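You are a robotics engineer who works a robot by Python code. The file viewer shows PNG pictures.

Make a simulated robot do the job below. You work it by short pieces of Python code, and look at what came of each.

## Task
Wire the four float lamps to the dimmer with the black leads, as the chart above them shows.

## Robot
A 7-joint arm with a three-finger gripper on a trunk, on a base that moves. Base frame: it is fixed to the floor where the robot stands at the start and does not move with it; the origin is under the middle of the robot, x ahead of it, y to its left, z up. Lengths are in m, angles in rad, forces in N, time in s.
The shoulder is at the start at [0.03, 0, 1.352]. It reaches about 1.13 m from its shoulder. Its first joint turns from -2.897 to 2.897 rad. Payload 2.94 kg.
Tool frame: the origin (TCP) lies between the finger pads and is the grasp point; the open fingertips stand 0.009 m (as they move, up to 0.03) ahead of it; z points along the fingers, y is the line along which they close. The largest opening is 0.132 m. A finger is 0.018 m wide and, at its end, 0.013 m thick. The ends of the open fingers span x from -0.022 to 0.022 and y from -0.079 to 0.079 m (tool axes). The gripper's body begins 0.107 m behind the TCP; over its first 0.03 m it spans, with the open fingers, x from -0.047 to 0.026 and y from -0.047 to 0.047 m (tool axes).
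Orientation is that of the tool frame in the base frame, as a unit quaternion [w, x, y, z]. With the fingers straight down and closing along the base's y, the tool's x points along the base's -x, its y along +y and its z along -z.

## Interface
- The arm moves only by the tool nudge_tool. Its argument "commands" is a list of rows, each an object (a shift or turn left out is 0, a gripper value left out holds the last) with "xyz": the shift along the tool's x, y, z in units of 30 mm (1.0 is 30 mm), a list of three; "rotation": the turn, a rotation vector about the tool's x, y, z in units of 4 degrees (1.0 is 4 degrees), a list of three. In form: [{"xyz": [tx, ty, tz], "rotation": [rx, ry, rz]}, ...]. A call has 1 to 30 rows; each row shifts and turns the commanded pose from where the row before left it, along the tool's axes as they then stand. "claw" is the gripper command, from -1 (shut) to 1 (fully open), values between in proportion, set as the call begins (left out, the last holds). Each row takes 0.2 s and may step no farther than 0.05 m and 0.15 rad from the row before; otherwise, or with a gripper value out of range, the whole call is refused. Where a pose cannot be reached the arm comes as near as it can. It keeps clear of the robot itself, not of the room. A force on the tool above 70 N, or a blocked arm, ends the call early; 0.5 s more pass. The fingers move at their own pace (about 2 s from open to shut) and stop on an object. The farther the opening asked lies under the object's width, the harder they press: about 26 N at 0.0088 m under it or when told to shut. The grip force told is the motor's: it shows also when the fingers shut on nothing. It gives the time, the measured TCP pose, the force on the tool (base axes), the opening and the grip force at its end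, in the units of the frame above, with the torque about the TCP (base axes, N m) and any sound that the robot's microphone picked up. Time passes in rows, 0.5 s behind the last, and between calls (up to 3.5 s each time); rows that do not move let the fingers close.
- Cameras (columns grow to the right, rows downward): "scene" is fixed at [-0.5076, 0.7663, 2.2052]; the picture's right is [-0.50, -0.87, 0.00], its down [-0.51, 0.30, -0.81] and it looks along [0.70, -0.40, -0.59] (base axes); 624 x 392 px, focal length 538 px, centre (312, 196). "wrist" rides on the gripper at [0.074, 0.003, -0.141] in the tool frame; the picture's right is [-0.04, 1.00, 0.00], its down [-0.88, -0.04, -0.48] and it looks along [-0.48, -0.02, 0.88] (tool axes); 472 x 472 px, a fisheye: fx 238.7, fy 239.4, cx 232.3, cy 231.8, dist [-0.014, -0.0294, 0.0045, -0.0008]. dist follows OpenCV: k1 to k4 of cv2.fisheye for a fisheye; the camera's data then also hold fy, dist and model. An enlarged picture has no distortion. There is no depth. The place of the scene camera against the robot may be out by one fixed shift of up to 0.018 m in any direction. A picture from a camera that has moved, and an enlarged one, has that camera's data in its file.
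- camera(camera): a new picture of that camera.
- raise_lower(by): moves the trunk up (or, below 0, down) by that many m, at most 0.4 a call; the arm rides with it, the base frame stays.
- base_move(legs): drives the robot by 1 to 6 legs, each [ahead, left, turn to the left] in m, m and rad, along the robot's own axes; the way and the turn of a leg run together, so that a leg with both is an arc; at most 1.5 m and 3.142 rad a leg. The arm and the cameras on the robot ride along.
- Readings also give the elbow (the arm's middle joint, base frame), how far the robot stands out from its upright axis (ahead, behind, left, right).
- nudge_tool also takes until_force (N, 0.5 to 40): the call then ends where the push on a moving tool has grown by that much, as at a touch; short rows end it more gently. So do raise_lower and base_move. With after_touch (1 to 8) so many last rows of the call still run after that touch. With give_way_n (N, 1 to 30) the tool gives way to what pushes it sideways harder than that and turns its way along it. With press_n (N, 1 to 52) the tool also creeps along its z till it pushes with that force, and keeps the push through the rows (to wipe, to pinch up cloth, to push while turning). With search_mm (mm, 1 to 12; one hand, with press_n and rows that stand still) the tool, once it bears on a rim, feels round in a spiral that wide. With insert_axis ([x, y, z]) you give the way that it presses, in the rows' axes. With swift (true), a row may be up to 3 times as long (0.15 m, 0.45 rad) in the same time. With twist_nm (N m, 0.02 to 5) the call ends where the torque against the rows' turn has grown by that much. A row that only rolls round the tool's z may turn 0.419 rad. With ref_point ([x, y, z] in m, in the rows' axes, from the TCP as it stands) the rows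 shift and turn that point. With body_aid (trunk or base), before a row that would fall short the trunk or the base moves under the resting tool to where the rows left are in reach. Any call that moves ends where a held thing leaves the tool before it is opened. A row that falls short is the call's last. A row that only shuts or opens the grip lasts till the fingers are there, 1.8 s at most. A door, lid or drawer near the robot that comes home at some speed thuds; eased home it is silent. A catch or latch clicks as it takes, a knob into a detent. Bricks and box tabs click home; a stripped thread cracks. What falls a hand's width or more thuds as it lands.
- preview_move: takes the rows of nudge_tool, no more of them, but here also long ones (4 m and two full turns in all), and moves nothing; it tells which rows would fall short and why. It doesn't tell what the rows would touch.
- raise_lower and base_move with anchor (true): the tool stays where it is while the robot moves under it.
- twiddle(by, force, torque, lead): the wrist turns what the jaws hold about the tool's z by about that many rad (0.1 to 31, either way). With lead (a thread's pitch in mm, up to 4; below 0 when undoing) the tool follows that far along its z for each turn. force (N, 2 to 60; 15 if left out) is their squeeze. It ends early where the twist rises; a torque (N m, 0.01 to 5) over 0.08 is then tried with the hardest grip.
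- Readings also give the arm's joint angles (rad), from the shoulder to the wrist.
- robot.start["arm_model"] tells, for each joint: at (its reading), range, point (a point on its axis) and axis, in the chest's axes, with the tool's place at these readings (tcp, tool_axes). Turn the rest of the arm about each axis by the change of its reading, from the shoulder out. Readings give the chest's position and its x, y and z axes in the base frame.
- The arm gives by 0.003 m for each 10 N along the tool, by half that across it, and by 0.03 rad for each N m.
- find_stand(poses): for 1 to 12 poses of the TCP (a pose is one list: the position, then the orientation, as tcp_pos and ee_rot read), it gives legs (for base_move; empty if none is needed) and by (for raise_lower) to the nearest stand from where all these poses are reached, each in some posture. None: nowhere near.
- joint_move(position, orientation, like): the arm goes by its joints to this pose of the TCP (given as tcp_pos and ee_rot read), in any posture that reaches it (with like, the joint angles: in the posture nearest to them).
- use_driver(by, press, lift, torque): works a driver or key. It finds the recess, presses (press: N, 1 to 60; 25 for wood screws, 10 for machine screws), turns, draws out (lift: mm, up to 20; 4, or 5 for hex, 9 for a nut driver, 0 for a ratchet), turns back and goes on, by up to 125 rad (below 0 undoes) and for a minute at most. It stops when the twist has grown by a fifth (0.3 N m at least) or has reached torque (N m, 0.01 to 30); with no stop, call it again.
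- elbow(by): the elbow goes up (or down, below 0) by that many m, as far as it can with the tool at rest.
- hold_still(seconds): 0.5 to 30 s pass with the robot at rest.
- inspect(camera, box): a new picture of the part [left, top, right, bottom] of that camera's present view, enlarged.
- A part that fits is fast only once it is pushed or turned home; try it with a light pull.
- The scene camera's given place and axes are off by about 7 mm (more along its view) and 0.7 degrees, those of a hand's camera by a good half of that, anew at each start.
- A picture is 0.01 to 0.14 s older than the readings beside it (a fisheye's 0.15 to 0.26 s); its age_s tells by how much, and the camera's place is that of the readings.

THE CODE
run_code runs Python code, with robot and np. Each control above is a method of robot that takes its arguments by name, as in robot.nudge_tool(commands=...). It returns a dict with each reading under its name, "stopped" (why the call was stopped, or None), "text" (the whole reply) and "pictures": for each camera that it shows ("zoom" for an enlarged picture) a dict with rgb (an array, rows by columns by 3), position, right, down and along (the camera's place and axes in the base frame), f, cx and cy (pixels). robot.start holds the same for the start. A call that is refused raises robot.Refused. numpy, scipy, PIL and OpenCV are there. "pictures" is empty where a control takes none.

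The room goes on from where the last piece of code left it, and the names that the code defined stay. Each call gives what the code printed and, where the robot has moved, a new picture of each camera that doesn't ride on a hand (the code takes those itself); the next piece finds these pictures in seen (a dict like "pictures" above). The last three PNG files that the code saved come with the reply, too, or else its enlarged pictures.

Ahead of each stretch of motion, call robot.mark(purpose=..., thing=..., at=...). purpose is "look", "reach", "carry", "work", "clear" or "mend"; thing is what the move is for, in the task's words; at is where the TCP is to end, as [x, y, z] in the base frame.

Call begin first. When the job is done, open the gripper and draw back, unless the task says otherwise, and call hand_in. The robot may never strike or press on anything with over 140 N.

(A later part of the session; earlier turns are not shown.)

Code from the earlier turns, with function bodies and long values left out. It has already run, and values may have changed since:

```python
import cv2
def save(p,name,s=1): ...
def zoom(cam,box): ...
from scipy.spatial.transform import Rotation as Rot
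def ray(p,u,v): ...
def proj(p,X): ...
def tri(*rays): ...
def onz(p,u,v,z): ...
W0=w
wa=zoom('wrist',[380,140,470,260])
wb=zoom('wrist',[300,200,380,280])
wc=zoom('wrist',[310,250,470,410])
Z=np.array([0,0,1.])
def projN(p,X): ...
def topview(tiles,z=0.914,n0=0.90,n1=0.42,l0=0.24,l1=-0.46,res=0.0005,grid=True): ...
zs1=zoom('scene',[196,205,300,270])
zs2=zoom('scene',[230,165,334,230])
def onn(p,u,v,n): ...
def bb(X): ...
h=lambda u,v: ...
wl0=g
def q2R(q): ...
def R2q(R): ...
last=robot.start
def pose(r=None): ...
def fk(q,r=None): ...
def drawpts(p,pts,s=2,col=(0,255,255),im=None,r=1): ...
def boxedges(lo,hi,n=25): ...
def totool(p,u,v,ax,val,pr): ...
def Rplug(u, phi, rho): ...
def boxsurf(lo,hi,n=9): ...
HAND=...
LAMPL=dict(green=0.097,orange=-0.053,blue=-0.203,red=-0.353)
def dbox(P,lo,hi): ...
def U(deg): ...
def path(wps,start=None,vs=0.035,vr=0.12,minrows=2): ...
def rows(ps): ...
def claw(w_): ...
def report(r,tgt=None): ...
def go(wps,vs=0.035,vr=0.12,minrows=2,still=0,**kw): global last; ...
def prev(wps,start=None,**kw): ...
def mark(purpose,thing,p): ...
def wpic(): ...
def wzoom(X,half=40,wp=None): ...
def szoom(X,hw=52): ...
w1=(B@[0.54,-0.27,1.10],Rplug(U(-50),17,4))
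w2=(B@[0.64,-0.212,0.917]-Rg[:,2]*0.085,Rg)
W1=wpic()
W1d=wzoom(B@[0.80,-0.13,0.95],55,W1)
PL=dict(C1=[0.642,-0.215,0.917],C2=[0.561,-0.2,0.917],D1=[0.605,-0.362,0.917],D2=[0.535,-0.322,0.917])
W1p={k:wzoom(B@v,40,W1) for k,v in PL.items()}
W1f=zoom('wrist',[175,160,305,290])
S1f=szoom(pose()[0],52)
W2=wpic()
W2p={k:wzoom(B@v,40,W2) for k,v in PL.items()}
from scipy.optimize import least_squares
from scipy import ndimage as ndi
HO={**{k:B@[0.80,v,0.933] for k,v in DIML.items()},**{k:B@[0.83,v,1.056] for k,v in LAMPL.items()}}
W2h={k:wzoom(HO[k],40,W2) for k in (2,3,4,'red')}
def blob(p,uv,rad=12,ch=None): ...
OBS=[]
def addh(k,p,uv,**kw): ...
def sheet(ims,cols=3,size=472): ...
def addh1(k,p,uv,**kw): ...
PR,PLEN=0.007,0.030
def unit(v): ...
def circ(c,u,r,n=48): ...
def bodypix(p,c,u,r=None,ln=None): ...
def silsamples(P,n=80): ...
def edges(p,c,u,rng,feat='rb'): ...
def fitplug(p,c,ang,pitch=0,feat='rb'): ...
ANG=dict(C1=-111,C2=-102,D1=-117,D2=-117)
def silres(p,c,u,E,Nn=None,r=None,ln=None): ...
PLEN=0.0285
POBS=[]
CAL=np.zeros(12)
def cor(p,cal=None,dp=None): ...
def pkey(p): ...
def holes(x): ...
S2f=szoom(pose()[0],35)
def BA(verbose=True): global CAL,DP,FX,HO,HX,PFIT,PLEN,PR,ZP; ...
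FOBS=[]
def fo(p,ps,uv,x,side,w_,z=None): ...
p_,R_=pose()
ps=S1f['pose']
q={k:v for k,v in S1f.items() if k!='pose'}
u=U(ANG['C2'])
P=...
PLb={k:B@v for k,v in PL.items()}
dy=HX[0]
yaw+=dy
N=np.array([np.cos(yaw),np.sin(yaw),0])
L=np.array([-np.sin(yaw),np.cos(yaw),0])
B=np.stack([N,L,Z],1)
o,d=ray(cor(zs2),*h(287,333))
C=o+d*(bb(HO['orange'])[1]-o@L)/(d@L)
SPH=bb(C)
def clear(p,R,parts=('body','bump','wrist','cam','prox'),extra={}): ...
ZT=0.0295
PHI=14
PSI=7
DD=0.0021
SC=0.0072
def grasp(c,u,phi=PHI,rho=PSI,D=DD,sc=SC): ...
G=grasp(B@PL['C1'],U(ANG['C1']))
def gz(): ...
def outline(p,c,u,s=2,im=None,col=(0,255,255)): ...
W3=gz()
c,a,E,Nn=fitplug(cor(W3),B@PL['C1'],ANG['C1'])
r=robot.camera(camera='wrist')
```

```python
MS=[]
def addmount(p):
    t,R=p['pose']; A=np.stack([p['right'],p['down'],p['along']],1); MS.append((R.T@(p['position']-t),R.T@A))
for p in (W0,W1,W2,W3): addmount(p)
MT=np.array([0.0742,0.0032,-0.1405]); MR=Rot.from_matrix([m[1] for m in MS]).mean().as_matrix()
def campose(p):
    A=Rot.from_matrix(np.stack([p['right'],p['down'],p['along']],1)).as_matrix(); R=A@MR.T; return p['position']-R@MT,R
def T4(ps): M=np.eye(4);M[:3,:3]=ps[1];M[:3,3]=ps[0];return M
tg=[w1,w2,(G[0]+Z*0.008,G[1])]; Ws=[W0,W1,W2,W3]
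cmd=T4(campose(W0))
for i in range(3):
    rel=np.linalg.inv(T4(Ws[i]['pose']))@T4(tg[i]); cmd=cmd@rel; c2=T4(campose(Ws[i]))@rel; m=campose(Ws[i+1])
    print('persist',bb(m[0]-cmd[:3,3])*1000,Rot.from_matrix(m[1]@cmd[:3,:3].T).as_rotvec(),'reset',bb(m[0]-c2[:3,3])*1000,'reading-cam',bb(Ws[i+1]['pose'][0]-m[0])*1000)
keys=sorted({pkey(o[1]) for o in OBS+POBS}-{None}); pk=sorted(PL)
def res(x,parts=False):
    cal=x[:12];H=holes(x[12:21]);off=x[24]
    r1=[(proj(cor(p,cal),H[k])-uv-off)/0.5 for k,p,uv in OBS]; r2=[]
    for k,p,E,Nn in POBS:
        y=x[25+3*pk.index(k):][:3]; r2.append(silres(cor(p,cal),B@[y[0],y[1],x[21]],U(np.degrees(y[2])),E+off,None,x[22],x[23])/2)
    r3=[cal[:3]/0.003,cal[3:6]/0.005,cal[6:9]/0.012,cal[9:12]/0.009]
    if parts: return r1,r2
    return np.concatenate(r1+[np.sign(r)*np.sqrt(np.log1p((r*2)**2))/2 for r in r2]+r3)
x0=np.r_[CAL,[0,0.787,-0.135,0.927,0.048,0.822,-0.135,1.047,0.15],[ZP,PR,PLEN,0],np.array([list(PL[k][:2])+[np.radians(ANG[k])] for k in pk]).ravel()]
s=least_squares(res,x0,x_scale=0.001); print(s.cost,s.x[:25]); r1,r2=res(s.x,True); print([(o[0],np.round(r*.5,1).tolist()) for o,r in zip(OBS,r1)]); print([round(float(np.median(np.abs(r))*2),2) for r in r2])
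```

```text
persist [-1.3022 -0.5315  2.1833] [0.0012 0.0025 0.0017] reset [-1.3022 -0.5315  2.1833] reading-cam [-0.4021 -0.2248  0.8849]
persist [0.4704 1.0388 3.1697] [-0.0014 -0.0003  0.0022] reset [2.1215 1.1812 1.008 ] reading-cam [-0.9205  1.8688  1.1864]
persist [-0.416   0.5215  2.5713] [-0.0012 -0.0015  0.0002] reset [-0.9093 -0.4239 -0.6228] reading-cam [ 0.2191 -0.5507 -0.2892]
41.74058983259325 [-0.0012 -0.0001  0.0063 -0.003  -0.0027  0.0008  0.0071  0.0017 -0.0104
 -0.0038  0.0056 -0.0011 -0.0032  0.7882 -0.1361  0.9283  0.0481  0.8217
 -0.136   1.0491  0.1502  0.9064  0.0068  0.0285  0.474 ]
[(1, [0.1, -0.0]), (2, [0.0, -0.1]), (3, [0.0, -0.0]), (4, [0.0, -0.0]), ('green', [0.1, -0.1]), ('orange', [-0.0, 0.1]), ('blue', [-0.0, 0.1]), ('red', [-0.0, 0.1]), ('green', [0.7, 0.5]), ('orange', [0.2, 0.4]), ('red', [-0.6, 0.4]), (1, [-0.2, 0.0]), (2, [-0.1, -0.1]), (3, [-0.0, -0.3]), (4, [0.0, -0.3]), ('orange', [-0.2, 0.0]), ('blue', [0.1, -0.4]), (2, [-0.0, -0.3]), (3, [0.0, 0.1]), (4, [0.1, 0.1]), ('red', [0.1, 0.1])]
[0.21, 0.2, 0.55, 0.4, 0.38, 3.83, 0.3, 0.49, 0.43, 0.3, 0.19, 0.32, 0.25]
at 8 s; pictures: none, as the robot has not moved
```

```python
allp={id(p):p for p in [W0,wa,wb,wc,wl0,W1,W1d,W1f,W2,W3]+list(W1p.values())+list(W2p.values())+list(W2h.values())}
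for p in allp.values(): p['pose']=campose(p)
def wpic():
    p=robot.camera(camera='wrist')['pictures']['wrist']; p['pose']=campose(p); return p
def wz(box):
    p=zoom('wrist',box); p['pose']=campose(p); return p
def gz(): return wz([190,160,280,250])
def wzoom(X,half=40,wp=None):
    wp=wp or wpic(); u,v=proj(cor(wp),X); u=int(np.clip(u,half,472-half)); v=int(np.clip(v,half,472-half)); return wz([u-half,v-half,u+half,v+half])
def pose(r=None):
    if r is None: return wpic()['pose']
    return np.array(r['tcp_pos'],float),q2R(r['ee_rot'])
def report(r,tgt=None):
    wp=wpic(); p,R=wp['pose']; t_,R_=pose(r); MS.append((R_.T@(wp['position']-t_),None))
    s='t %.1f tcp(b) %s F(b) %s T(b) %s w %.4f gf %.1f stop %s'%(r['t'],bb(p),np.round(bb(r['ft_force']),1),np.round(bb(r['wrist_torque']),2),r['gripper_width'],r['grasp_force'],r['stopped'])
    if tgt is not None: s+=' err mm %s deg %s'%(np.round(bb(p-tgt[0])*1000,1),np.round(np.degrees(bb(Rot.from_matrix(R@tgt[1].T).as_rotvec())),2))
    print(s); print('   q',r['joint angles'],'read-cam',np.round(bb(t_-p)*1000,1))
    for ln in r['text'].split('\n'):
        if ln.split(':')[0] not in ('t','tcp_pos','ee_rot','ft_force','wrist_torque','gripper_width','grasp_force','joint angles','elbow','trunk travel left (down, up)','robot x, y, heading','stands out','chest position','chest axes',"joints allow a turn about the tool's z of"): print('   >',ln)
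def cor(p,cal=None,dp=None):
    cal=CAL if cal is None else cal; q=dict(p); A=np.stack([p['right'],p['down'],p['along']],1)
    q['cx']=p['cx']-.5;q['cy']=p['cy']-.5
    if 'pose' in p:
        t,R=p['pose']; q['position']=p['position']+R@cal[:3]; A=A@Rot.from_rotvec(cal[3:6]).as_matrix()
        if dp is not None:
            D=Rot.from_rotvec(dp[3:]).as_matrix(); q['position']=t+dp[:3]+D@(q['position']-t); A=D@A
    else:
        q['position']=p['position']+cal[6:9]; A=A@Rot.from_rotvec(cal[9:12]).as_matrix()
    q['right'],q['down'],q['along']=A.T; return q
FOBS=[]
for uv,x in [((805,175),.0087),((833,285),-.0087)]: fo(wl0,wl0['pose'],uv,x,-1,0.132,0.009)
for uv,x in [((337,25),.0217),((297,258),.0043),((278,355),-.0043),((243,553),-.0217)]: fo(wb,wb['pose'],uv,x,1,0.132,0.009)
for uv,x in [((232,333),.0087),((247,480),-.0087)]: fo(W1f,W1f['pose'],uv,x,-1,0.0404)
for uv,x in [((616,203),.0217),((613,356),.0043),((612,430),-.0043),((610,573),-.0217)]: fo(W1f,W1f['pose'],uv,x,1,0.0404)
for uv,x in [((480,392),.0217),((556,345),.0043)]: fo(S2f,W2['pose'],uv,x,1,0.0404)
POBS.pop(5)
c,a,E,Nn=fitplug(cor(W3),B@PL['C1'],ANG['C1']); POBS.append(('C1',W3,E,Nn))
W3a=wpic(); ims=[]
for k in (3,4):
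    p=wzoom(HO[k],30,W3a); uv=proj(cor(p),HO[k]); ims.append(drawpts(cor(p),[HO[k]],s=1)); globals()['W3h%d'%k]=p
BA()
save(sheet(ims+[W3a['rgb']]),'a.png')
```

```text
cost 30.172118629555378 
cal [-0.0009 -0.0012  0.0077 -0.0018 -0.0006 -0.0015  0.0087  0.0007 -0.0112
 -0.0052  0.0054 -0.0042] 
 sd [0.0003 0.0003 0.0004 0.0014 0.0016 0.0014 0.0036 0.0044 0.0038 0.0019
 0.0026 0.0016] 
holes [-0.0008  0.7868 -0.1347  0.9269  0.048   0.8207 -0.1347  1.0473  0.1502] 
 sd [0.002  0.0005 0.0005 0.0007 0.0001 0.0006 0.0006 0.0006 0.0003] 
plug [0.9056 0.0068 0.028  0.0297 0.0002] [0.0005 0.     0.0002 0.0004 0.0002]
{'C1': array([   0.6308,   -0.2185, -112.397 ]), 'C2': array([   0.5513,   -0.201 , -104.4228]), 'D1': array([   0.5954,   -0.3654, -118.9526]), 'D2': array([   0.5261,   -0.3258, -118.9241])}
[(1, [0.1, 0.0]), (2, [0.0, -0.0]), (3, [0.0, 0.0]), (4, [0.0, -0.0]), ('green', [0.1, 0.0]), ('orange', [0.0, 0.1]), ('blue', [0.1, 0.1]), ('red', [0.1, -0.0]), ('green', [0.2, 0.1]), ('orange', [0.0, 0.1]), ('red', [-0.4, 0.1]), (1, [-0.1, 0.1]), (2, [-0.0, 0.0]), (3, [0.0, -0.1]), (4, [0.0, -0.1]), ('orange', [-0.0, 0.2]), ('blue', [0.3, -0.0]), (2, [-0.0, -0.2]), (3, [0.0, 0.1]), (4, [0.0, 0.0]), ('red', [0.0, -0.2])]
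[0.21, 0.13, 0.2, 0.2, 0.31, 0.32, 0.2, 0.22, 0.33, 0.21, 0.29, 0.25, 0.28]
[[-0.  -0.7  0.4  0.2 -0.5 -0.6]
 [ 0.4  1.3 -1.3  0.7  0.3  0.4]
 [-1.8  0.6  0.5 -0.3  0.6 -0.1]
 [ 2.  -1.   0.9 -0.2 -0.2  0. ]]
[[-0.0, 1.4], [0.2, -0.2], [0.1, 0.8], [-0.4, -2.0], [-0.3, 1.3], [-0.3, -0.5], [-0.1, 1.0], [-0.2, 0.0], [0.1, -0.9], [0.2, 1.3], [0.1, 0.5], [-0.2, -2.6], [-0.7, -0.7], [-0.2, -0.3]]
at 8 s; pictures: a.png
```

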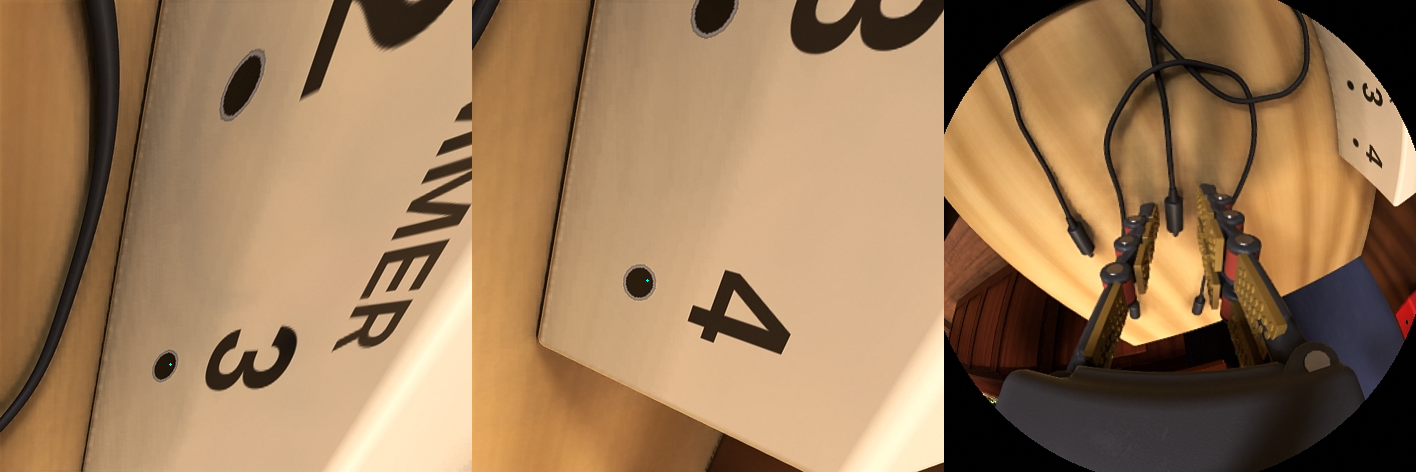

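```python
addh1(3,W3h3,(164,366),rad=22); addh1(4,W3h4,(167,282),rad=26); addh1(2,W3h3,(242,85),rad=45)
BA()
def adj(ps,dp): return ps[0]+dp[:3],Rot.from_rotvec(dp[3:]).as_matrix()@ps[1]
def go(wps,vs=0.035,vr=0.12,minrows=2,still=0,start=None,**kw):
    global last
    ps=path(wps,start=start,vs=vs,vr=vr,minrows=minrows); rw=rows(ps)+[dict(xyz=[0,0,0])]*still
    for i in range(0,len(rw),30):
        last=robot.nudge_tool(commands=rw[i:i+30],**kw)
        if last['stopped']: break
    report(last,wps[-1]); return last
cur=adj(W3['pose'],DP[pkey(W3)]); ZT=0.030
G=grasp(B@PL['C1'],U(ANG['C1']),sc=0.007); print(bb(G[0]-cur[0]))
go([(G[0]+Z*0.002,G[1]),(G[0]-Z*0.0008,G[1])],start=cur,vs=0.0015,until_force=3,still=2)
W4=gz(); save(outline(cor(W4),B@PL['C1'],U(ANG['C1'])),'a.png')
```

```text
cost 32.020433693502156 
cal [-0.0008 -0.0013  0.0076 -0.002  -0.0004 -0.0014  0.01    0.0021 -0.0102
 -0.0058  0.0064 -0.0043] 
 sd [0.0003 0.0003 0.0004 0.0013 0.0015 0.0014 0.0035 0.0043 0.0036 0.0018
 0.0026 0.0015] 
holes [-0.0018  0.7869 -0.1349  0.9267  0.0481  0.8208 -0.1349  1.0472  0.1502] 
 sd [0.002  0.0005 0.0005 0.0006 0.0001 0.0006 0.0005 0.0006 0.0003] 
plug [0.9055 0.0068 0.028  0.0297 0.0002] [0.0005 0.     0.0002 0.0004 0.0002]
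{'C1': array([   0.6308,   -0.2186, -112.3739]), 'C2': array([   0.5513,   -0.2011, -104.4444]), 'D1': array([   0.5953,   -0.3656, -118.9674]), 'D2': array([   0.5261,   -0.3259, -118.9421])}
[(1, [0.1, 0.0]), (2, [0.0, -0.0]), (3, [0.1, 0.0]), (4, [0.1, -0.0]), ('green', [0.0, 0.0]), ('orange', [-0.0, 0.1]), ('blue', [0.1, 0.1]), ('red', [0.1, 0.0]), ('green', [0.2, 0.1]), ('orange', [-0.0, 0.1]), ('red', [-0.4, 0.1]), (1, [-0.2, 0.1]), (2, [-0.1, 0.0]), (3, [-0.0, -0.2]), (4, [-0.0, -0.1]), ('orange', [-0.0, 0.3]), ('blue', [0.3, -0.1]), (2, [0.1, -0.3]), (3, [0.0, 0.1]), (4, [-0.1, 0.0]), ('red', [-0.1, -0.2]), (3, [0.1, -0.1]), (4, [0.3, 0.1]), (2, [-0.2, -0.0])]
[0.23, 0.12, 0.21, 0.2, 0.29, 0.31, 0.21, 0.22, 0.33, 0.21, 0.29, 0.24, 0.39]
[[-0.1 -0.8  0.3 -0.  -0.3 -0.8]
 [ 0.4  1.1 -1.5  0.5  0.5  0.2]
 [-1.6  0.3  0.2 -0.2  0.8 -0.3]
 [ 2.  -0.4  1.5 -0.5 -0.8  0.6]]
[[0.1, 1.5], [0.2, -0.1], [0.1, 0.9], [-0.4, -2.0], [-0.3, 1.3], [-0.3, -0.6], [-0.1, 1.0], [-0.2, 0.0], [0.2, -0.8], [0.3, 1.3], [0.1, 0.4], [-0.1, -2.7], [-0.8, -0.7], [-0.3, -0.3]]
[-0.0009  0.0032 -0.0073]
t 10.0 tcp(b) [ 0.6345 -0.2029  0.9329] F(b) [0.6 0.7 1.7] T(b) [0.04 0.02 0.01] w 0.0279 gf 0.1 stop stopped in row 8: the force on the tool changed by as much as was asked; the commanded pose now lies on the row's line, as far along as the tool got err mm [1.4 1.3 1.4] deg [-0.05 -0.08 -0.13]
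   q [-0.175, 0.55, 0.949, 1.058, -0.508, 0.565, 2.21] read-cam [-1.2 -0.1  0.4]
   > stopped in row 8: the force on the tool changed by as much as was asked; the commanded pose now lies on the row's line, as far along as the tool got
at 10 s; pictures: scene, a.png
```

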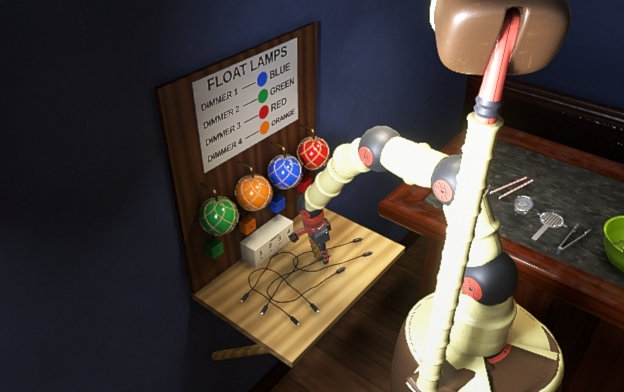

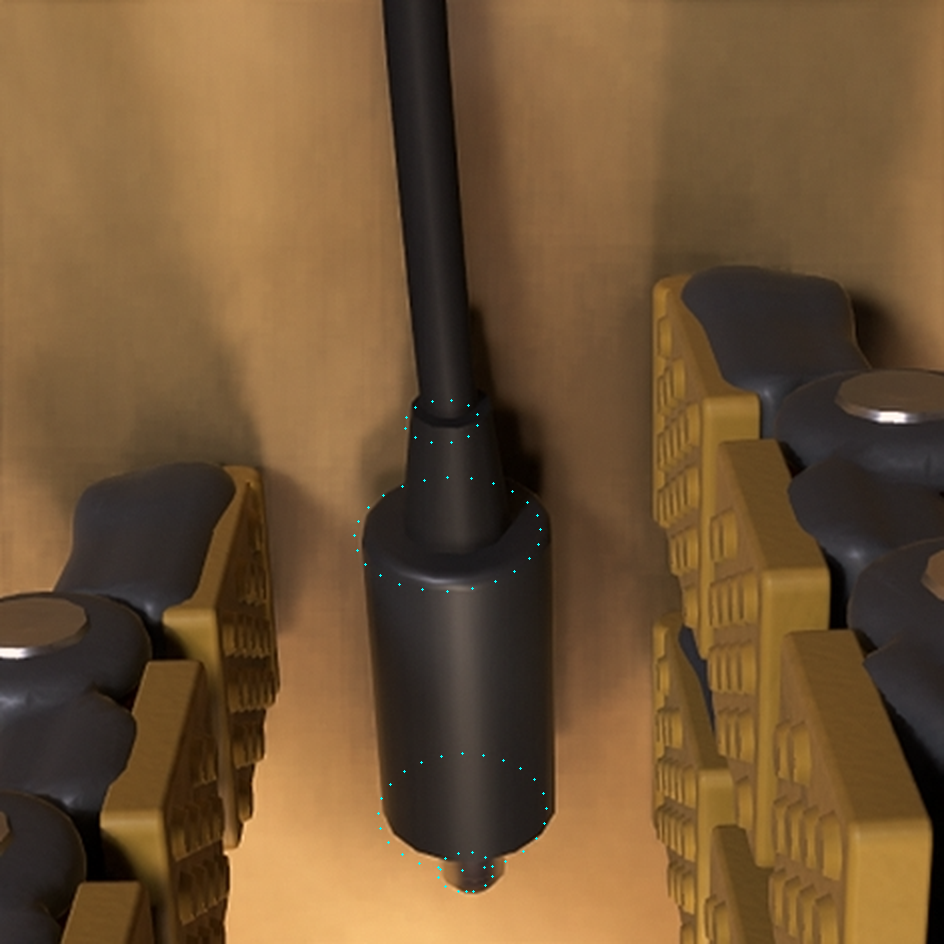

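```python
def plugT(x):
    # x: s,y,D,pitch(deg),yaw(deg) -> centre and axis in the tool frame
    ph=np.radians(x[3]); ut=np.array([-np.cos(ph),0,np.sin(ph)]); bt=np.array([-np.sin(ph),0,-np.cos(ph)])
    return np.array([0,x[1],ZT])+ut*x[0]+bt*x[2], unit(ut+np.array([0,np.tan(np.radians(x[4])),0]))
def plugW(x,ps):
    c,u=plugT(x); return ps[0]+ps[1]@c,ps[1]@u
def fithand(p,x0=(0.007,0,0.002,PHI,0),sd=(0.004,0.003,0.0002,0.3,5),feat='rb',rngs=(2,1.2,0.8,0.5)):
    q=cor(p); x=np.array(x0,float); sc=p['f']/0.19*0.001
    for rng in rngs:
        E,Nn=edges(q,*plugW(x,p['pose']),rng*sc,feat); fs=max(rng*sc/5,0.6)
        def f(x):
            r=silres(q,*plugW(x,p['pose']),E); return np.r_[np.sign(r)*fs*np.sqrt(np.log1p((r/fs)**2)),(x-x0)/np.array(sd)]
        x=least_squares(f,x,x_scale=[.001,.001,.001,2,2]).x
    r=silres(q,*plugW(x,p['pose']),E); print('in hand s,y,D mm',np.round(x[:3]*1000,2),'pitch,yaw',np.round(x[3:],1),'inl',(np.abs(r)<1).sum(),len(r))
    return x
x=fithand(W4); save(outline(cor(W4),*plugW(x,W4['pose'])),'a.png')
```

```text
in hand s,y,D mm [ 7.26 -0.28  2.01] pitch,yaw [14.   0.1] inl 46 50
at 10 s; pictures: a.png
```

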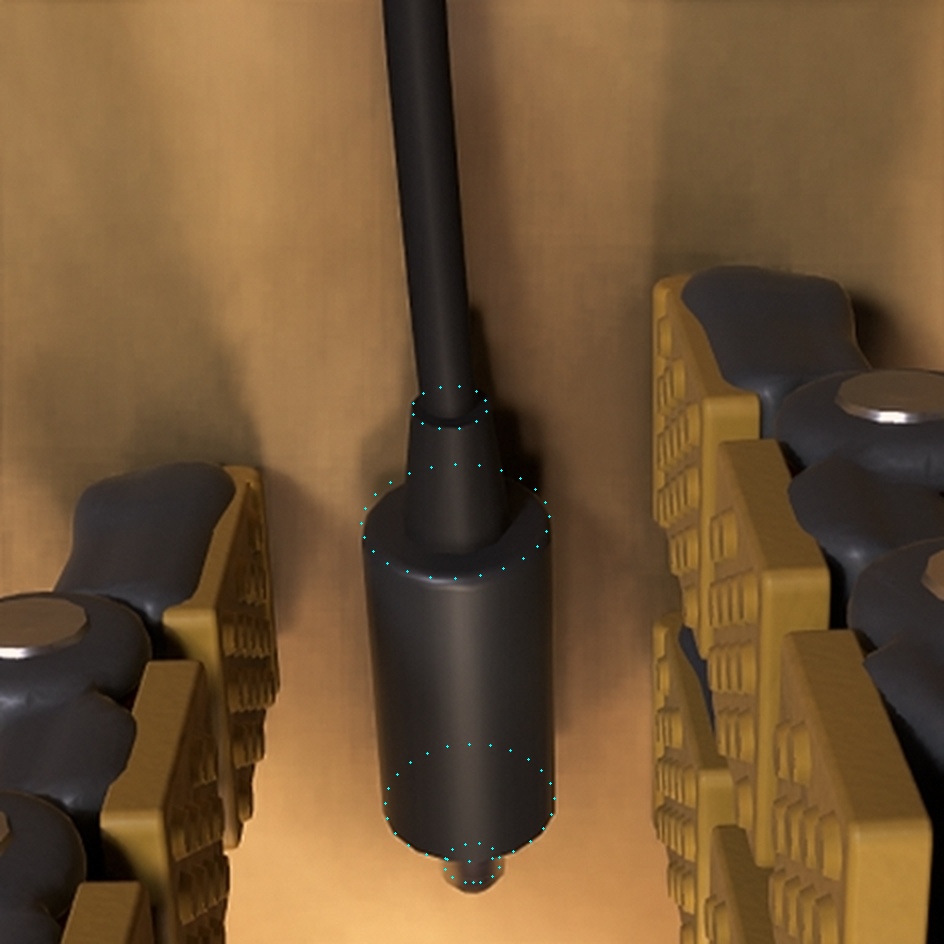

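```python
def grip(c,shift=None):
    global last
    rw=[dict(xyz=[0,0,0])]
    if shift is not None: rw=[dict(xyz=[float(v) for v in pose()[1].T@shift/0.03])]+rw*3
    last=robot.nudge_tool(commands=rw,claw=c); report(last)
grip(-1,U(ANG['C1'])*0.0006)
W5=gz(); x=fithand(W5); save(outline(cor(W5),*plugW(x,W5['pose'])),'a.png')
S=szoom(pose()[0],30); save(outline(cor(S),*plugW(x,W5['pose'])),'b.png')
```

```text
t 11.8 tcp(b) [ 0.6321 -0.2047  0.9342] F(b) [1.1 1.3 1.9] T(b) [-0.02  0.05 -0.01] w 0.0139 gf 26.0 stop None
   q [-0.171, 0.55, 0.948, 1.058, -0.508, 0.567, 2.208] read-cam [ 0.8  0.4 -1.3]
   > mean force: [-0.28, 1.3, 2.02]
in hand s,y,D mm [ 5.6  -0.06  1.97] pitch,yaw [14.1 -1.2] inl 36 53
at 12 s; pictures: scene, a.png, b.png
```

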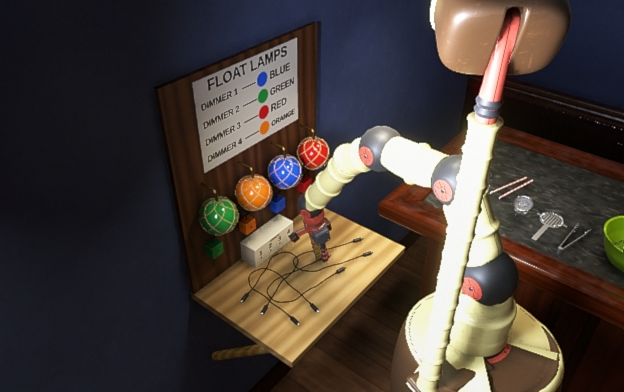

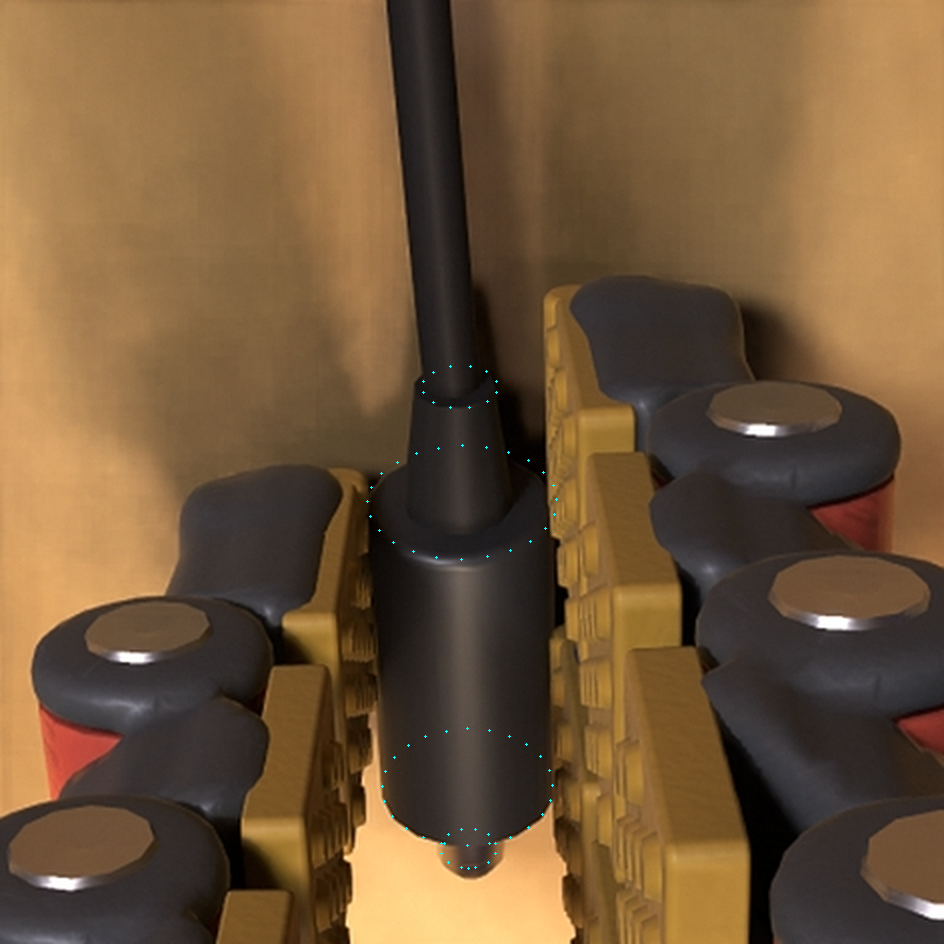

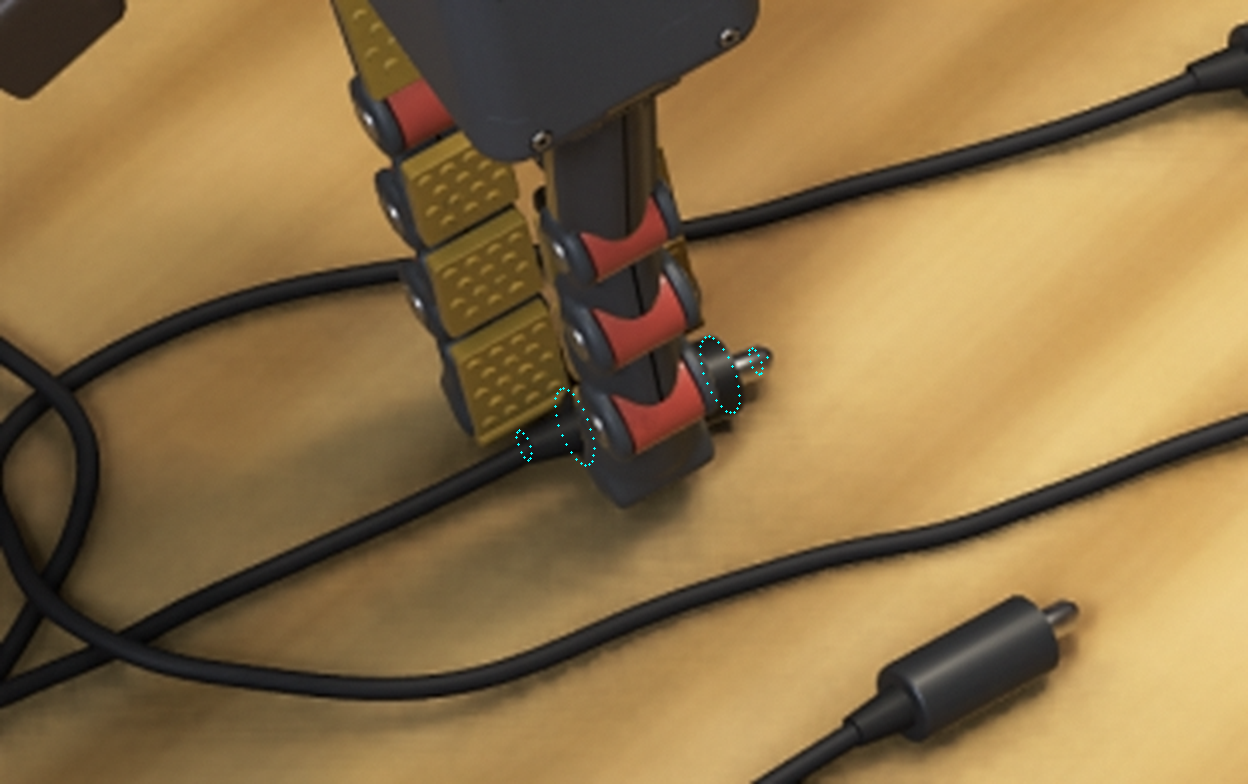

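```python
PIN=0.0095
def place(x,tip,u,rho):
    # tool pose that puts the held plug's pin tip at tip, along u
    c,ut=plugT(x); R=Rplug(u,x[3],rho); a=np.cross(R@ut,u); R=Rot.from_rotvec(a).as_matrix()@R
    return np.asarray(tip)-R@(c+ut*(PLEN/2+PIN)),R
x=np.array([0.0062,0,0.002,14,0])
tip0=B@PL['C1']+U(ANG['C1'])*(PLEN/2+PIN)
wps=[place(x,tip0+Z*0.018+N*0.004,U(-107),7),place(x,B@[0.70,-0.232,0.94],U(-35),13),place(x,HO[4]-N*0.035+Z*0.004,N,16),place(x,HO[4]-N*0.009,N,16)]
prev(wps,vs=0.018)
mark('carry','black lead plug to dimmer 4',wps[-1][0])
go(wps,vs=0.018)
W6=wz([190,170,290,270]); x=fithand(W6,x); save(drawpts(cor(W6),[HO[4]],im=outline(cor(W6),*plugW(x,W6['pose']))),'a.png')
S=szoom(HO[4],26); save(drawpts(cor(S),[HO[4]],im=outline(cor(S),*plugW(x,W6['pose']))),'b.png')
W6a=wpic(); save(W6a,'c.png',2)
```

```text
21 rows; clearance (0.027, 'bump/sblue')
every row is in reach
t 16.4 tcp(b) [ 0.7414 -0.2148  0.9507] F(b) [1.2 0.8 0.3] T(b) [-0.02  0.03  0.  ] w 0.0139 gf 26.0 stop None err mm [ 0.6 -0.3 -2. ] deg [ 0.35  0.09 -0.16]
   q [0.033, 0.763, 0.798, 0.808, 0.552, 0.723, -0.775] read-cam [-2.  -0.2  0.9]
in hand s,y,D mm [ 5.35 -0.24  1.97] pitch,yaw [14. -1.] inl 23 37
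at 16 s; pictures: scene, a.png, b.png, c.png
```

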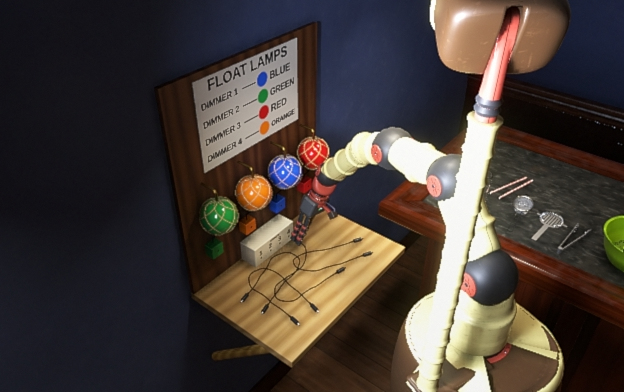

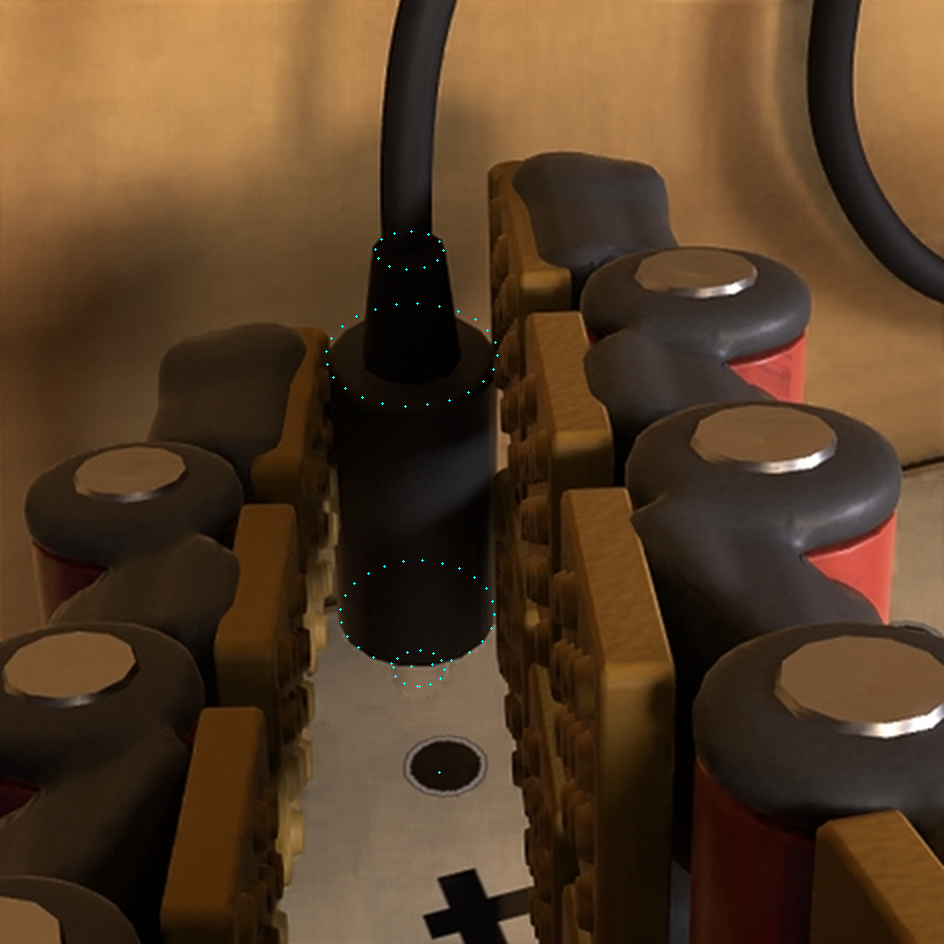

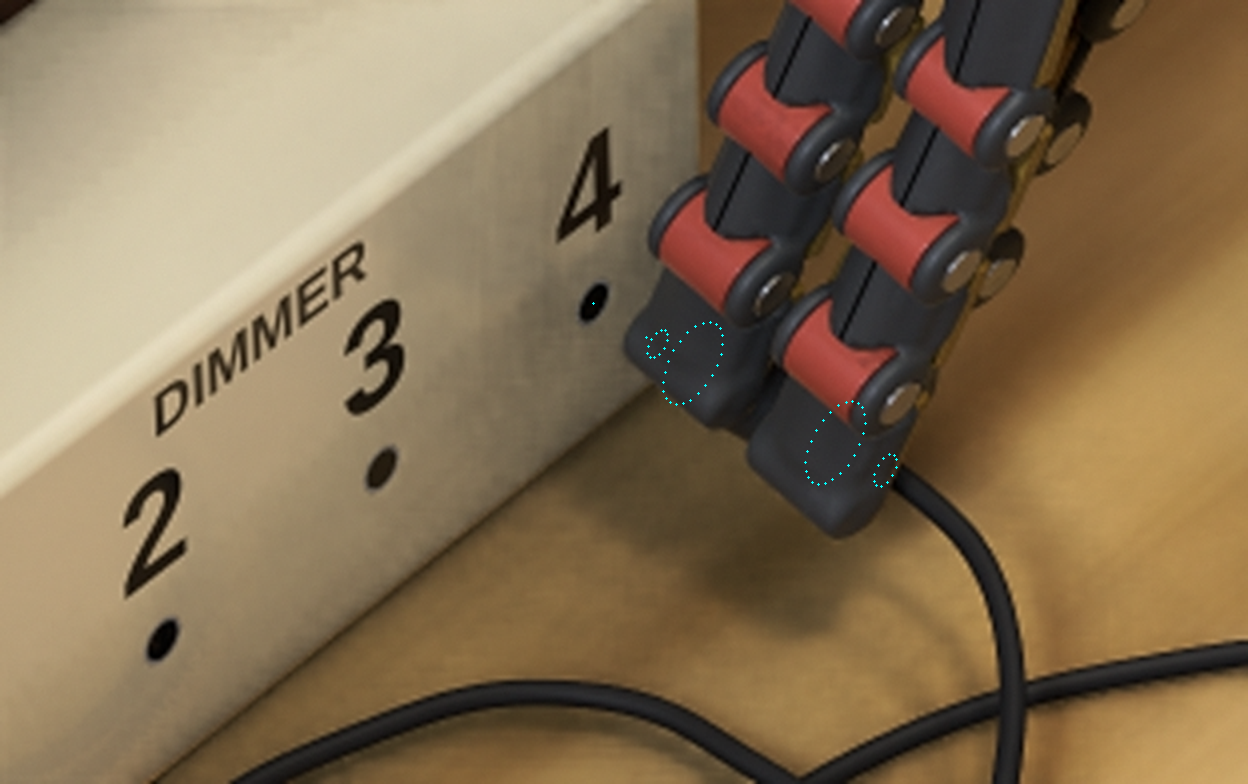

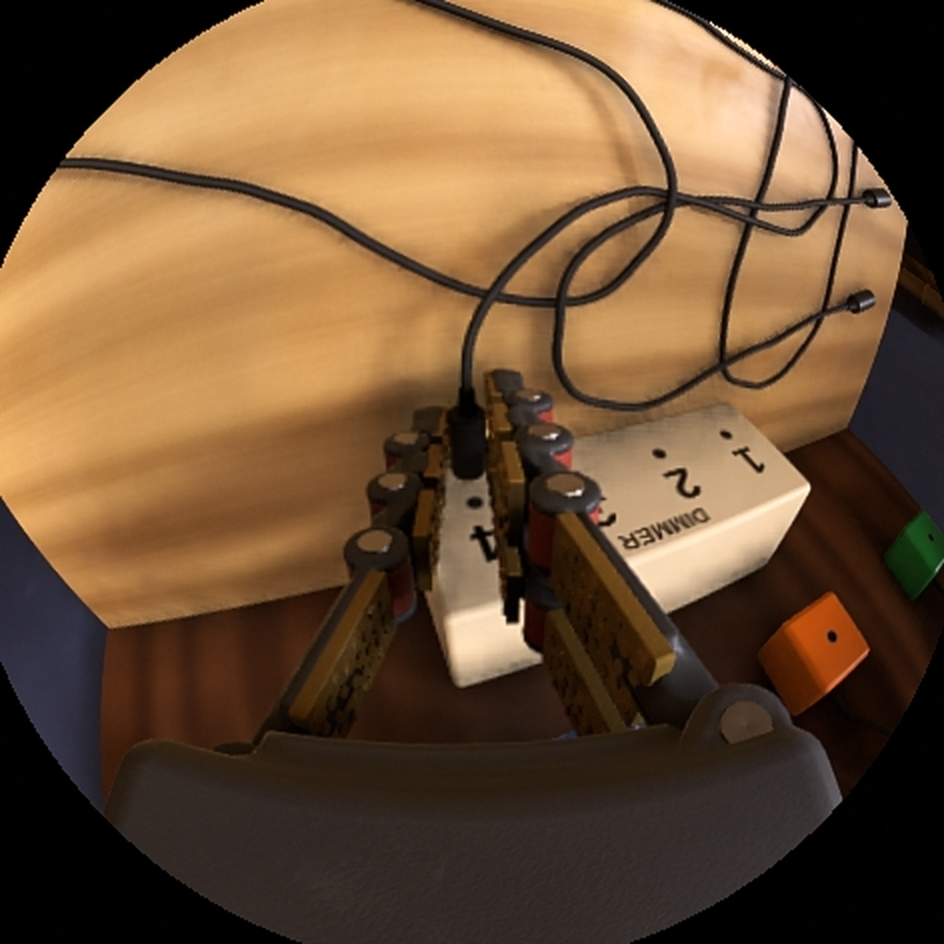

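```python
def locate(keys,show=None,add=True):
    wp=wpic(); ob=[]; ims=[]
    for k in keys:
        uv0=proj(cor(wp),HO[k])
        if np.linalg.norm(uv0-235)>240 or uv0.min()<4 or uv0.max()>468: continue
        p=wzoom(HO[k],40,wp); q=cor(p); uv=proj(q,HO[k])
        C=np.stack(projN(q,circ(HO[k],N,0.003)),-1); rad=np.linalg.norm(C-uv,axis=1).max()
        if not(rad<uv[0]<472-rad and rad<uv[1]<472-rad): continue
        try: c=blob(p,uv,rad=rad*1.6+2)
        except Exception as e: continue
        g=p['rgb'].max(2).astype(float); sm=lambda f:ndi.map_coordinates(g,((C-uv)*f+c).T[::-1],order=1,mode='nearest')
        ok=sm(0.7).max()<0.8*sm(1.45).min() and np.linalg.norm(c-uv)<rad
        im=p['rgb'].copy(); cv2.circle(im,tuple(int(round(v)) for v in c),1,(0,255,0) if ok else (255,0,0),-1); u,v=c.astype(int); s=int(rad*3)
        ims.append(np.pad(im,((300,300),(300,300),(0,0)))[v-s+300:v+s+300,u-s+300:u+s+300])
        if ok: ob.append((k,p,c))
    f=lambda d:np.concatenate([(proj(cor(p,dp=d),HO[k])-c)/(0.0008*p['f']) for k,p,c in ob]+[d[:3]/0.0008,d[3:]/0.002])
    s=least_squares(f,np.zeros(6),x_scale=0.001); print('locate',[o[0] for o in ob],'dp mm',np.round(bb(s.x[:3])*1000,2),np.round(s.x[3:],4),'res',np.round(s.fun[:-6],1))
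    if show and ims: save(sheet(ims,5,200),show)
    if add and len(ob)>1: OBS.extend(ob)
    return adj(wp['pose'],s.x)
def tipof(x,ps):
    c,u=plugW(x,ps); return c+u*(PLEN/2+PIN),u
cur=locate([4,2,1,'orange','green'],'c.png')
x=np.array([0.0062,-0.0002,0.0016,14,-1.0])
t,u=tipof(x,cur); print('tip-hole mm',bb(t-HO[4])*1000,bb(u))
wps=[place(x,HO[4]-N*0.003,N,16),place(x,HO[4]+N*0.0,N,16),place(x,HO[4]+N*0.012,N,16)]
mark('work','black lead plug into dimmer 4',place(x,HO[4]+N*PIN,N,16)[0])
go(wps,start=cur,vs=0.002,until_force=8,still=2)
cur=locate([2,1,'orange','green']); t,u=tipof(x,cur); print('tip-hole mm',bb(t-HO[4])*1000,bb(u))
W7=wz([190,170,290,270]); save(drawpts(cor(W7),[HO[4]],im=outline(cor(W7),*plugW(x,W7['pose']))),'a.png')
S=szoom(HO[4],26); save(drawpts(cor(S),[HO[4]],im=outline(cor(S),*plugW(x,cur))),'b.png')
```

```text
locate [4, 2, 1, 'orange', 'green'] dp mm [-1.92 -1.21  2.2 ] [ 0.0008  0.0001 -0.0002] res [-0.5  0.2  0.  -0.5 -0.1 -1.1  0.6  0.9 -0.4  0.1]
tip-hole mm [-10.3581  -1.937   -0.3215] [ 0.9998 -0.0197 -0.0062]
t 18.8 tcp(b) [ 0.7533 -0.2135  0.9506] F(b) [-1.7  0.4 -0.4] T(b) [0.02 0.02 0.05] w 0.0139 gf 25.6 stop stopped in row 10: the force on the tool changed by as much as was asked; the commanded pose now lies on the row's line, as far along as the tool got err mm [-8.6  1.2 -2.5] deg [-0.08  0.21  0.36]
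   q [0.024, 0.799, 0.77, 0.778, 0.534, 0.742, -0.773] read-cam [-1.6 -0.3  1.6]
   > stopped in row 10: the force on the tool changed by as much as was asked; the commanded pose now lies on the row's line, as far along as the tool got
locate [2, 1, 'orange', 'green'] dp mm [-1.18 -1.35  1.54] [ 0.0013 -0.0007 -0.    ] res [-0.5 -0.4 -0.3 -0.4  0.5  0.6 -0.1  0.1]
tip-hole mm [ 2.149   0.0216 -1.0409] [ 1.      0.0062 -0.0026]
at 19 s; pictures: scene, c.png, a.png, b.png
```

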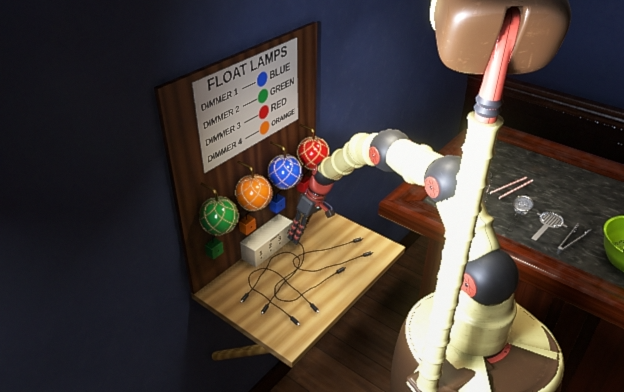

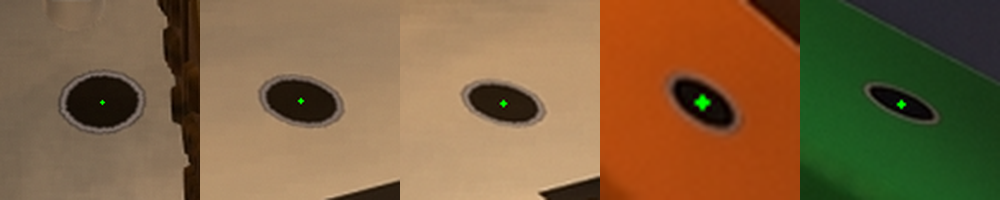

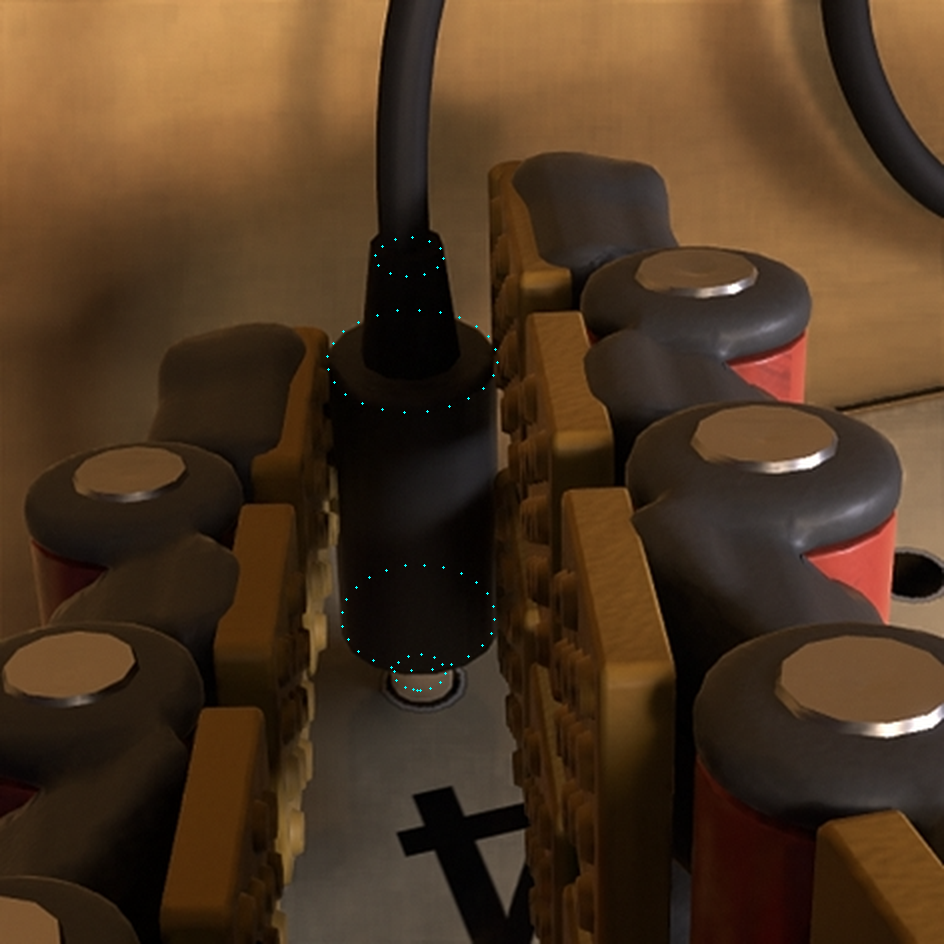

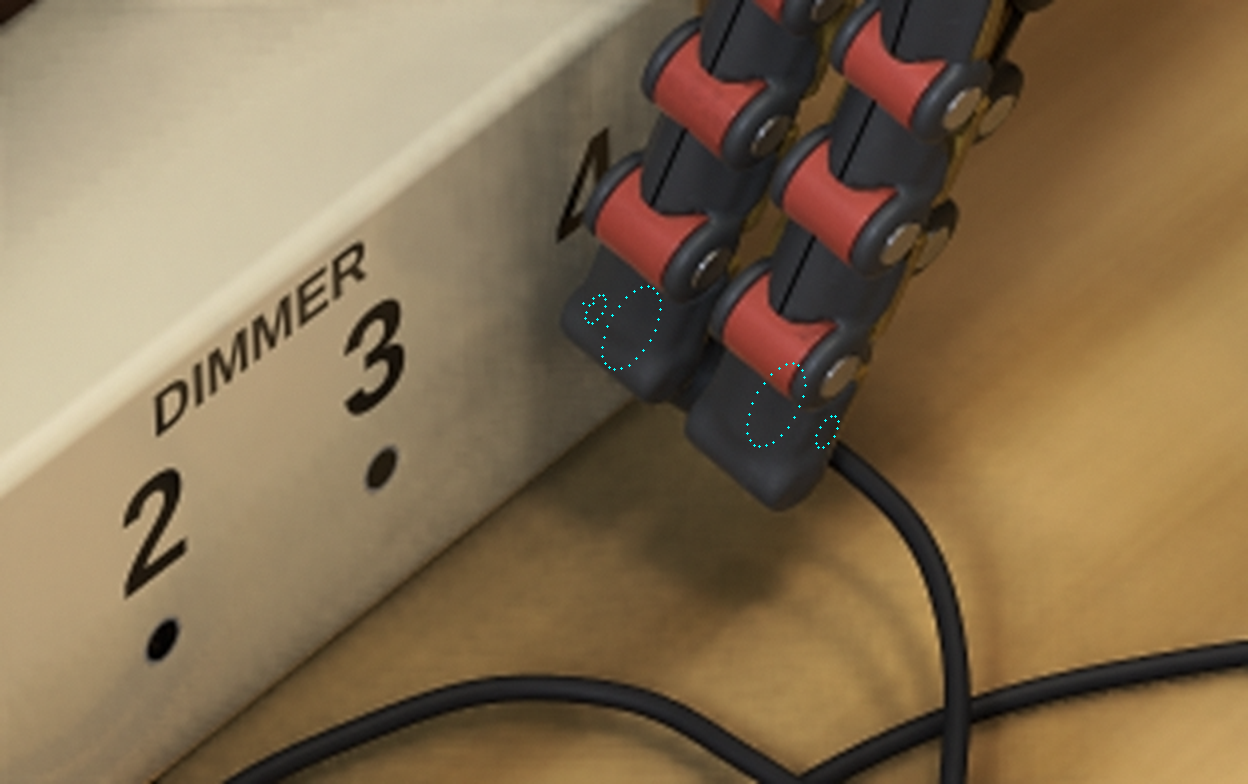

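```python
p_,R_=cur
go([(p_+Z*0.0009+L*0.0002+N*0.0003,R_),(p_+Z*0.001+L*0.0002+N*0.011,R_)],start=cur,vs=0.0015,until_force=18,still=2)
cur=locate([2,1,'orange','green']); t,u=tipof(x,cur); print('tip-hole mm',bb(t-HO[4])*1000,bb(u))
W7=wz([190,170,290,270]); save(outline(cor(W7),*plugW(x,W7['pose'])),'a.png')
S=szoom(HO[4],26); save(drawpts(cor(S),[HO[4]],im=outline(cor(S),*plugW(x,cur))),'b.png')
```

```text
t 21.3 tcp(b) [ 0.7589 -0.2128  0.9513] F(b) [-7.7 -0.4 -1.7] T(b) [-0.01  0.25  0.05] w 0.0139 gf 25.6 stop None err mm [-4.2  1.8 -1.9] deg [ 0.02  0.65 -0.04]
   q [0.019, 0.827, 0.744, 0.757, 0.513, 0.761, -0.745] read-cam [ 0.1 -1.5  1.3]
   > mean force: [-7.83, -3.26, -1.25]
   > heard: snap
locate [2, 1, 'orange'] dp mm [-0.14 -2.02  1.41] [ 0.001  -0.0021  0.0004] res [-0.5  0.1 -0.7 -0.1  0.6  0.3]
tip-hole mm [ 8.5884 -0.0029 -0.8235] [ 0.9999  0.0058 -0.0115]
at 21 s; pictures: scene, a.png, b.png
```

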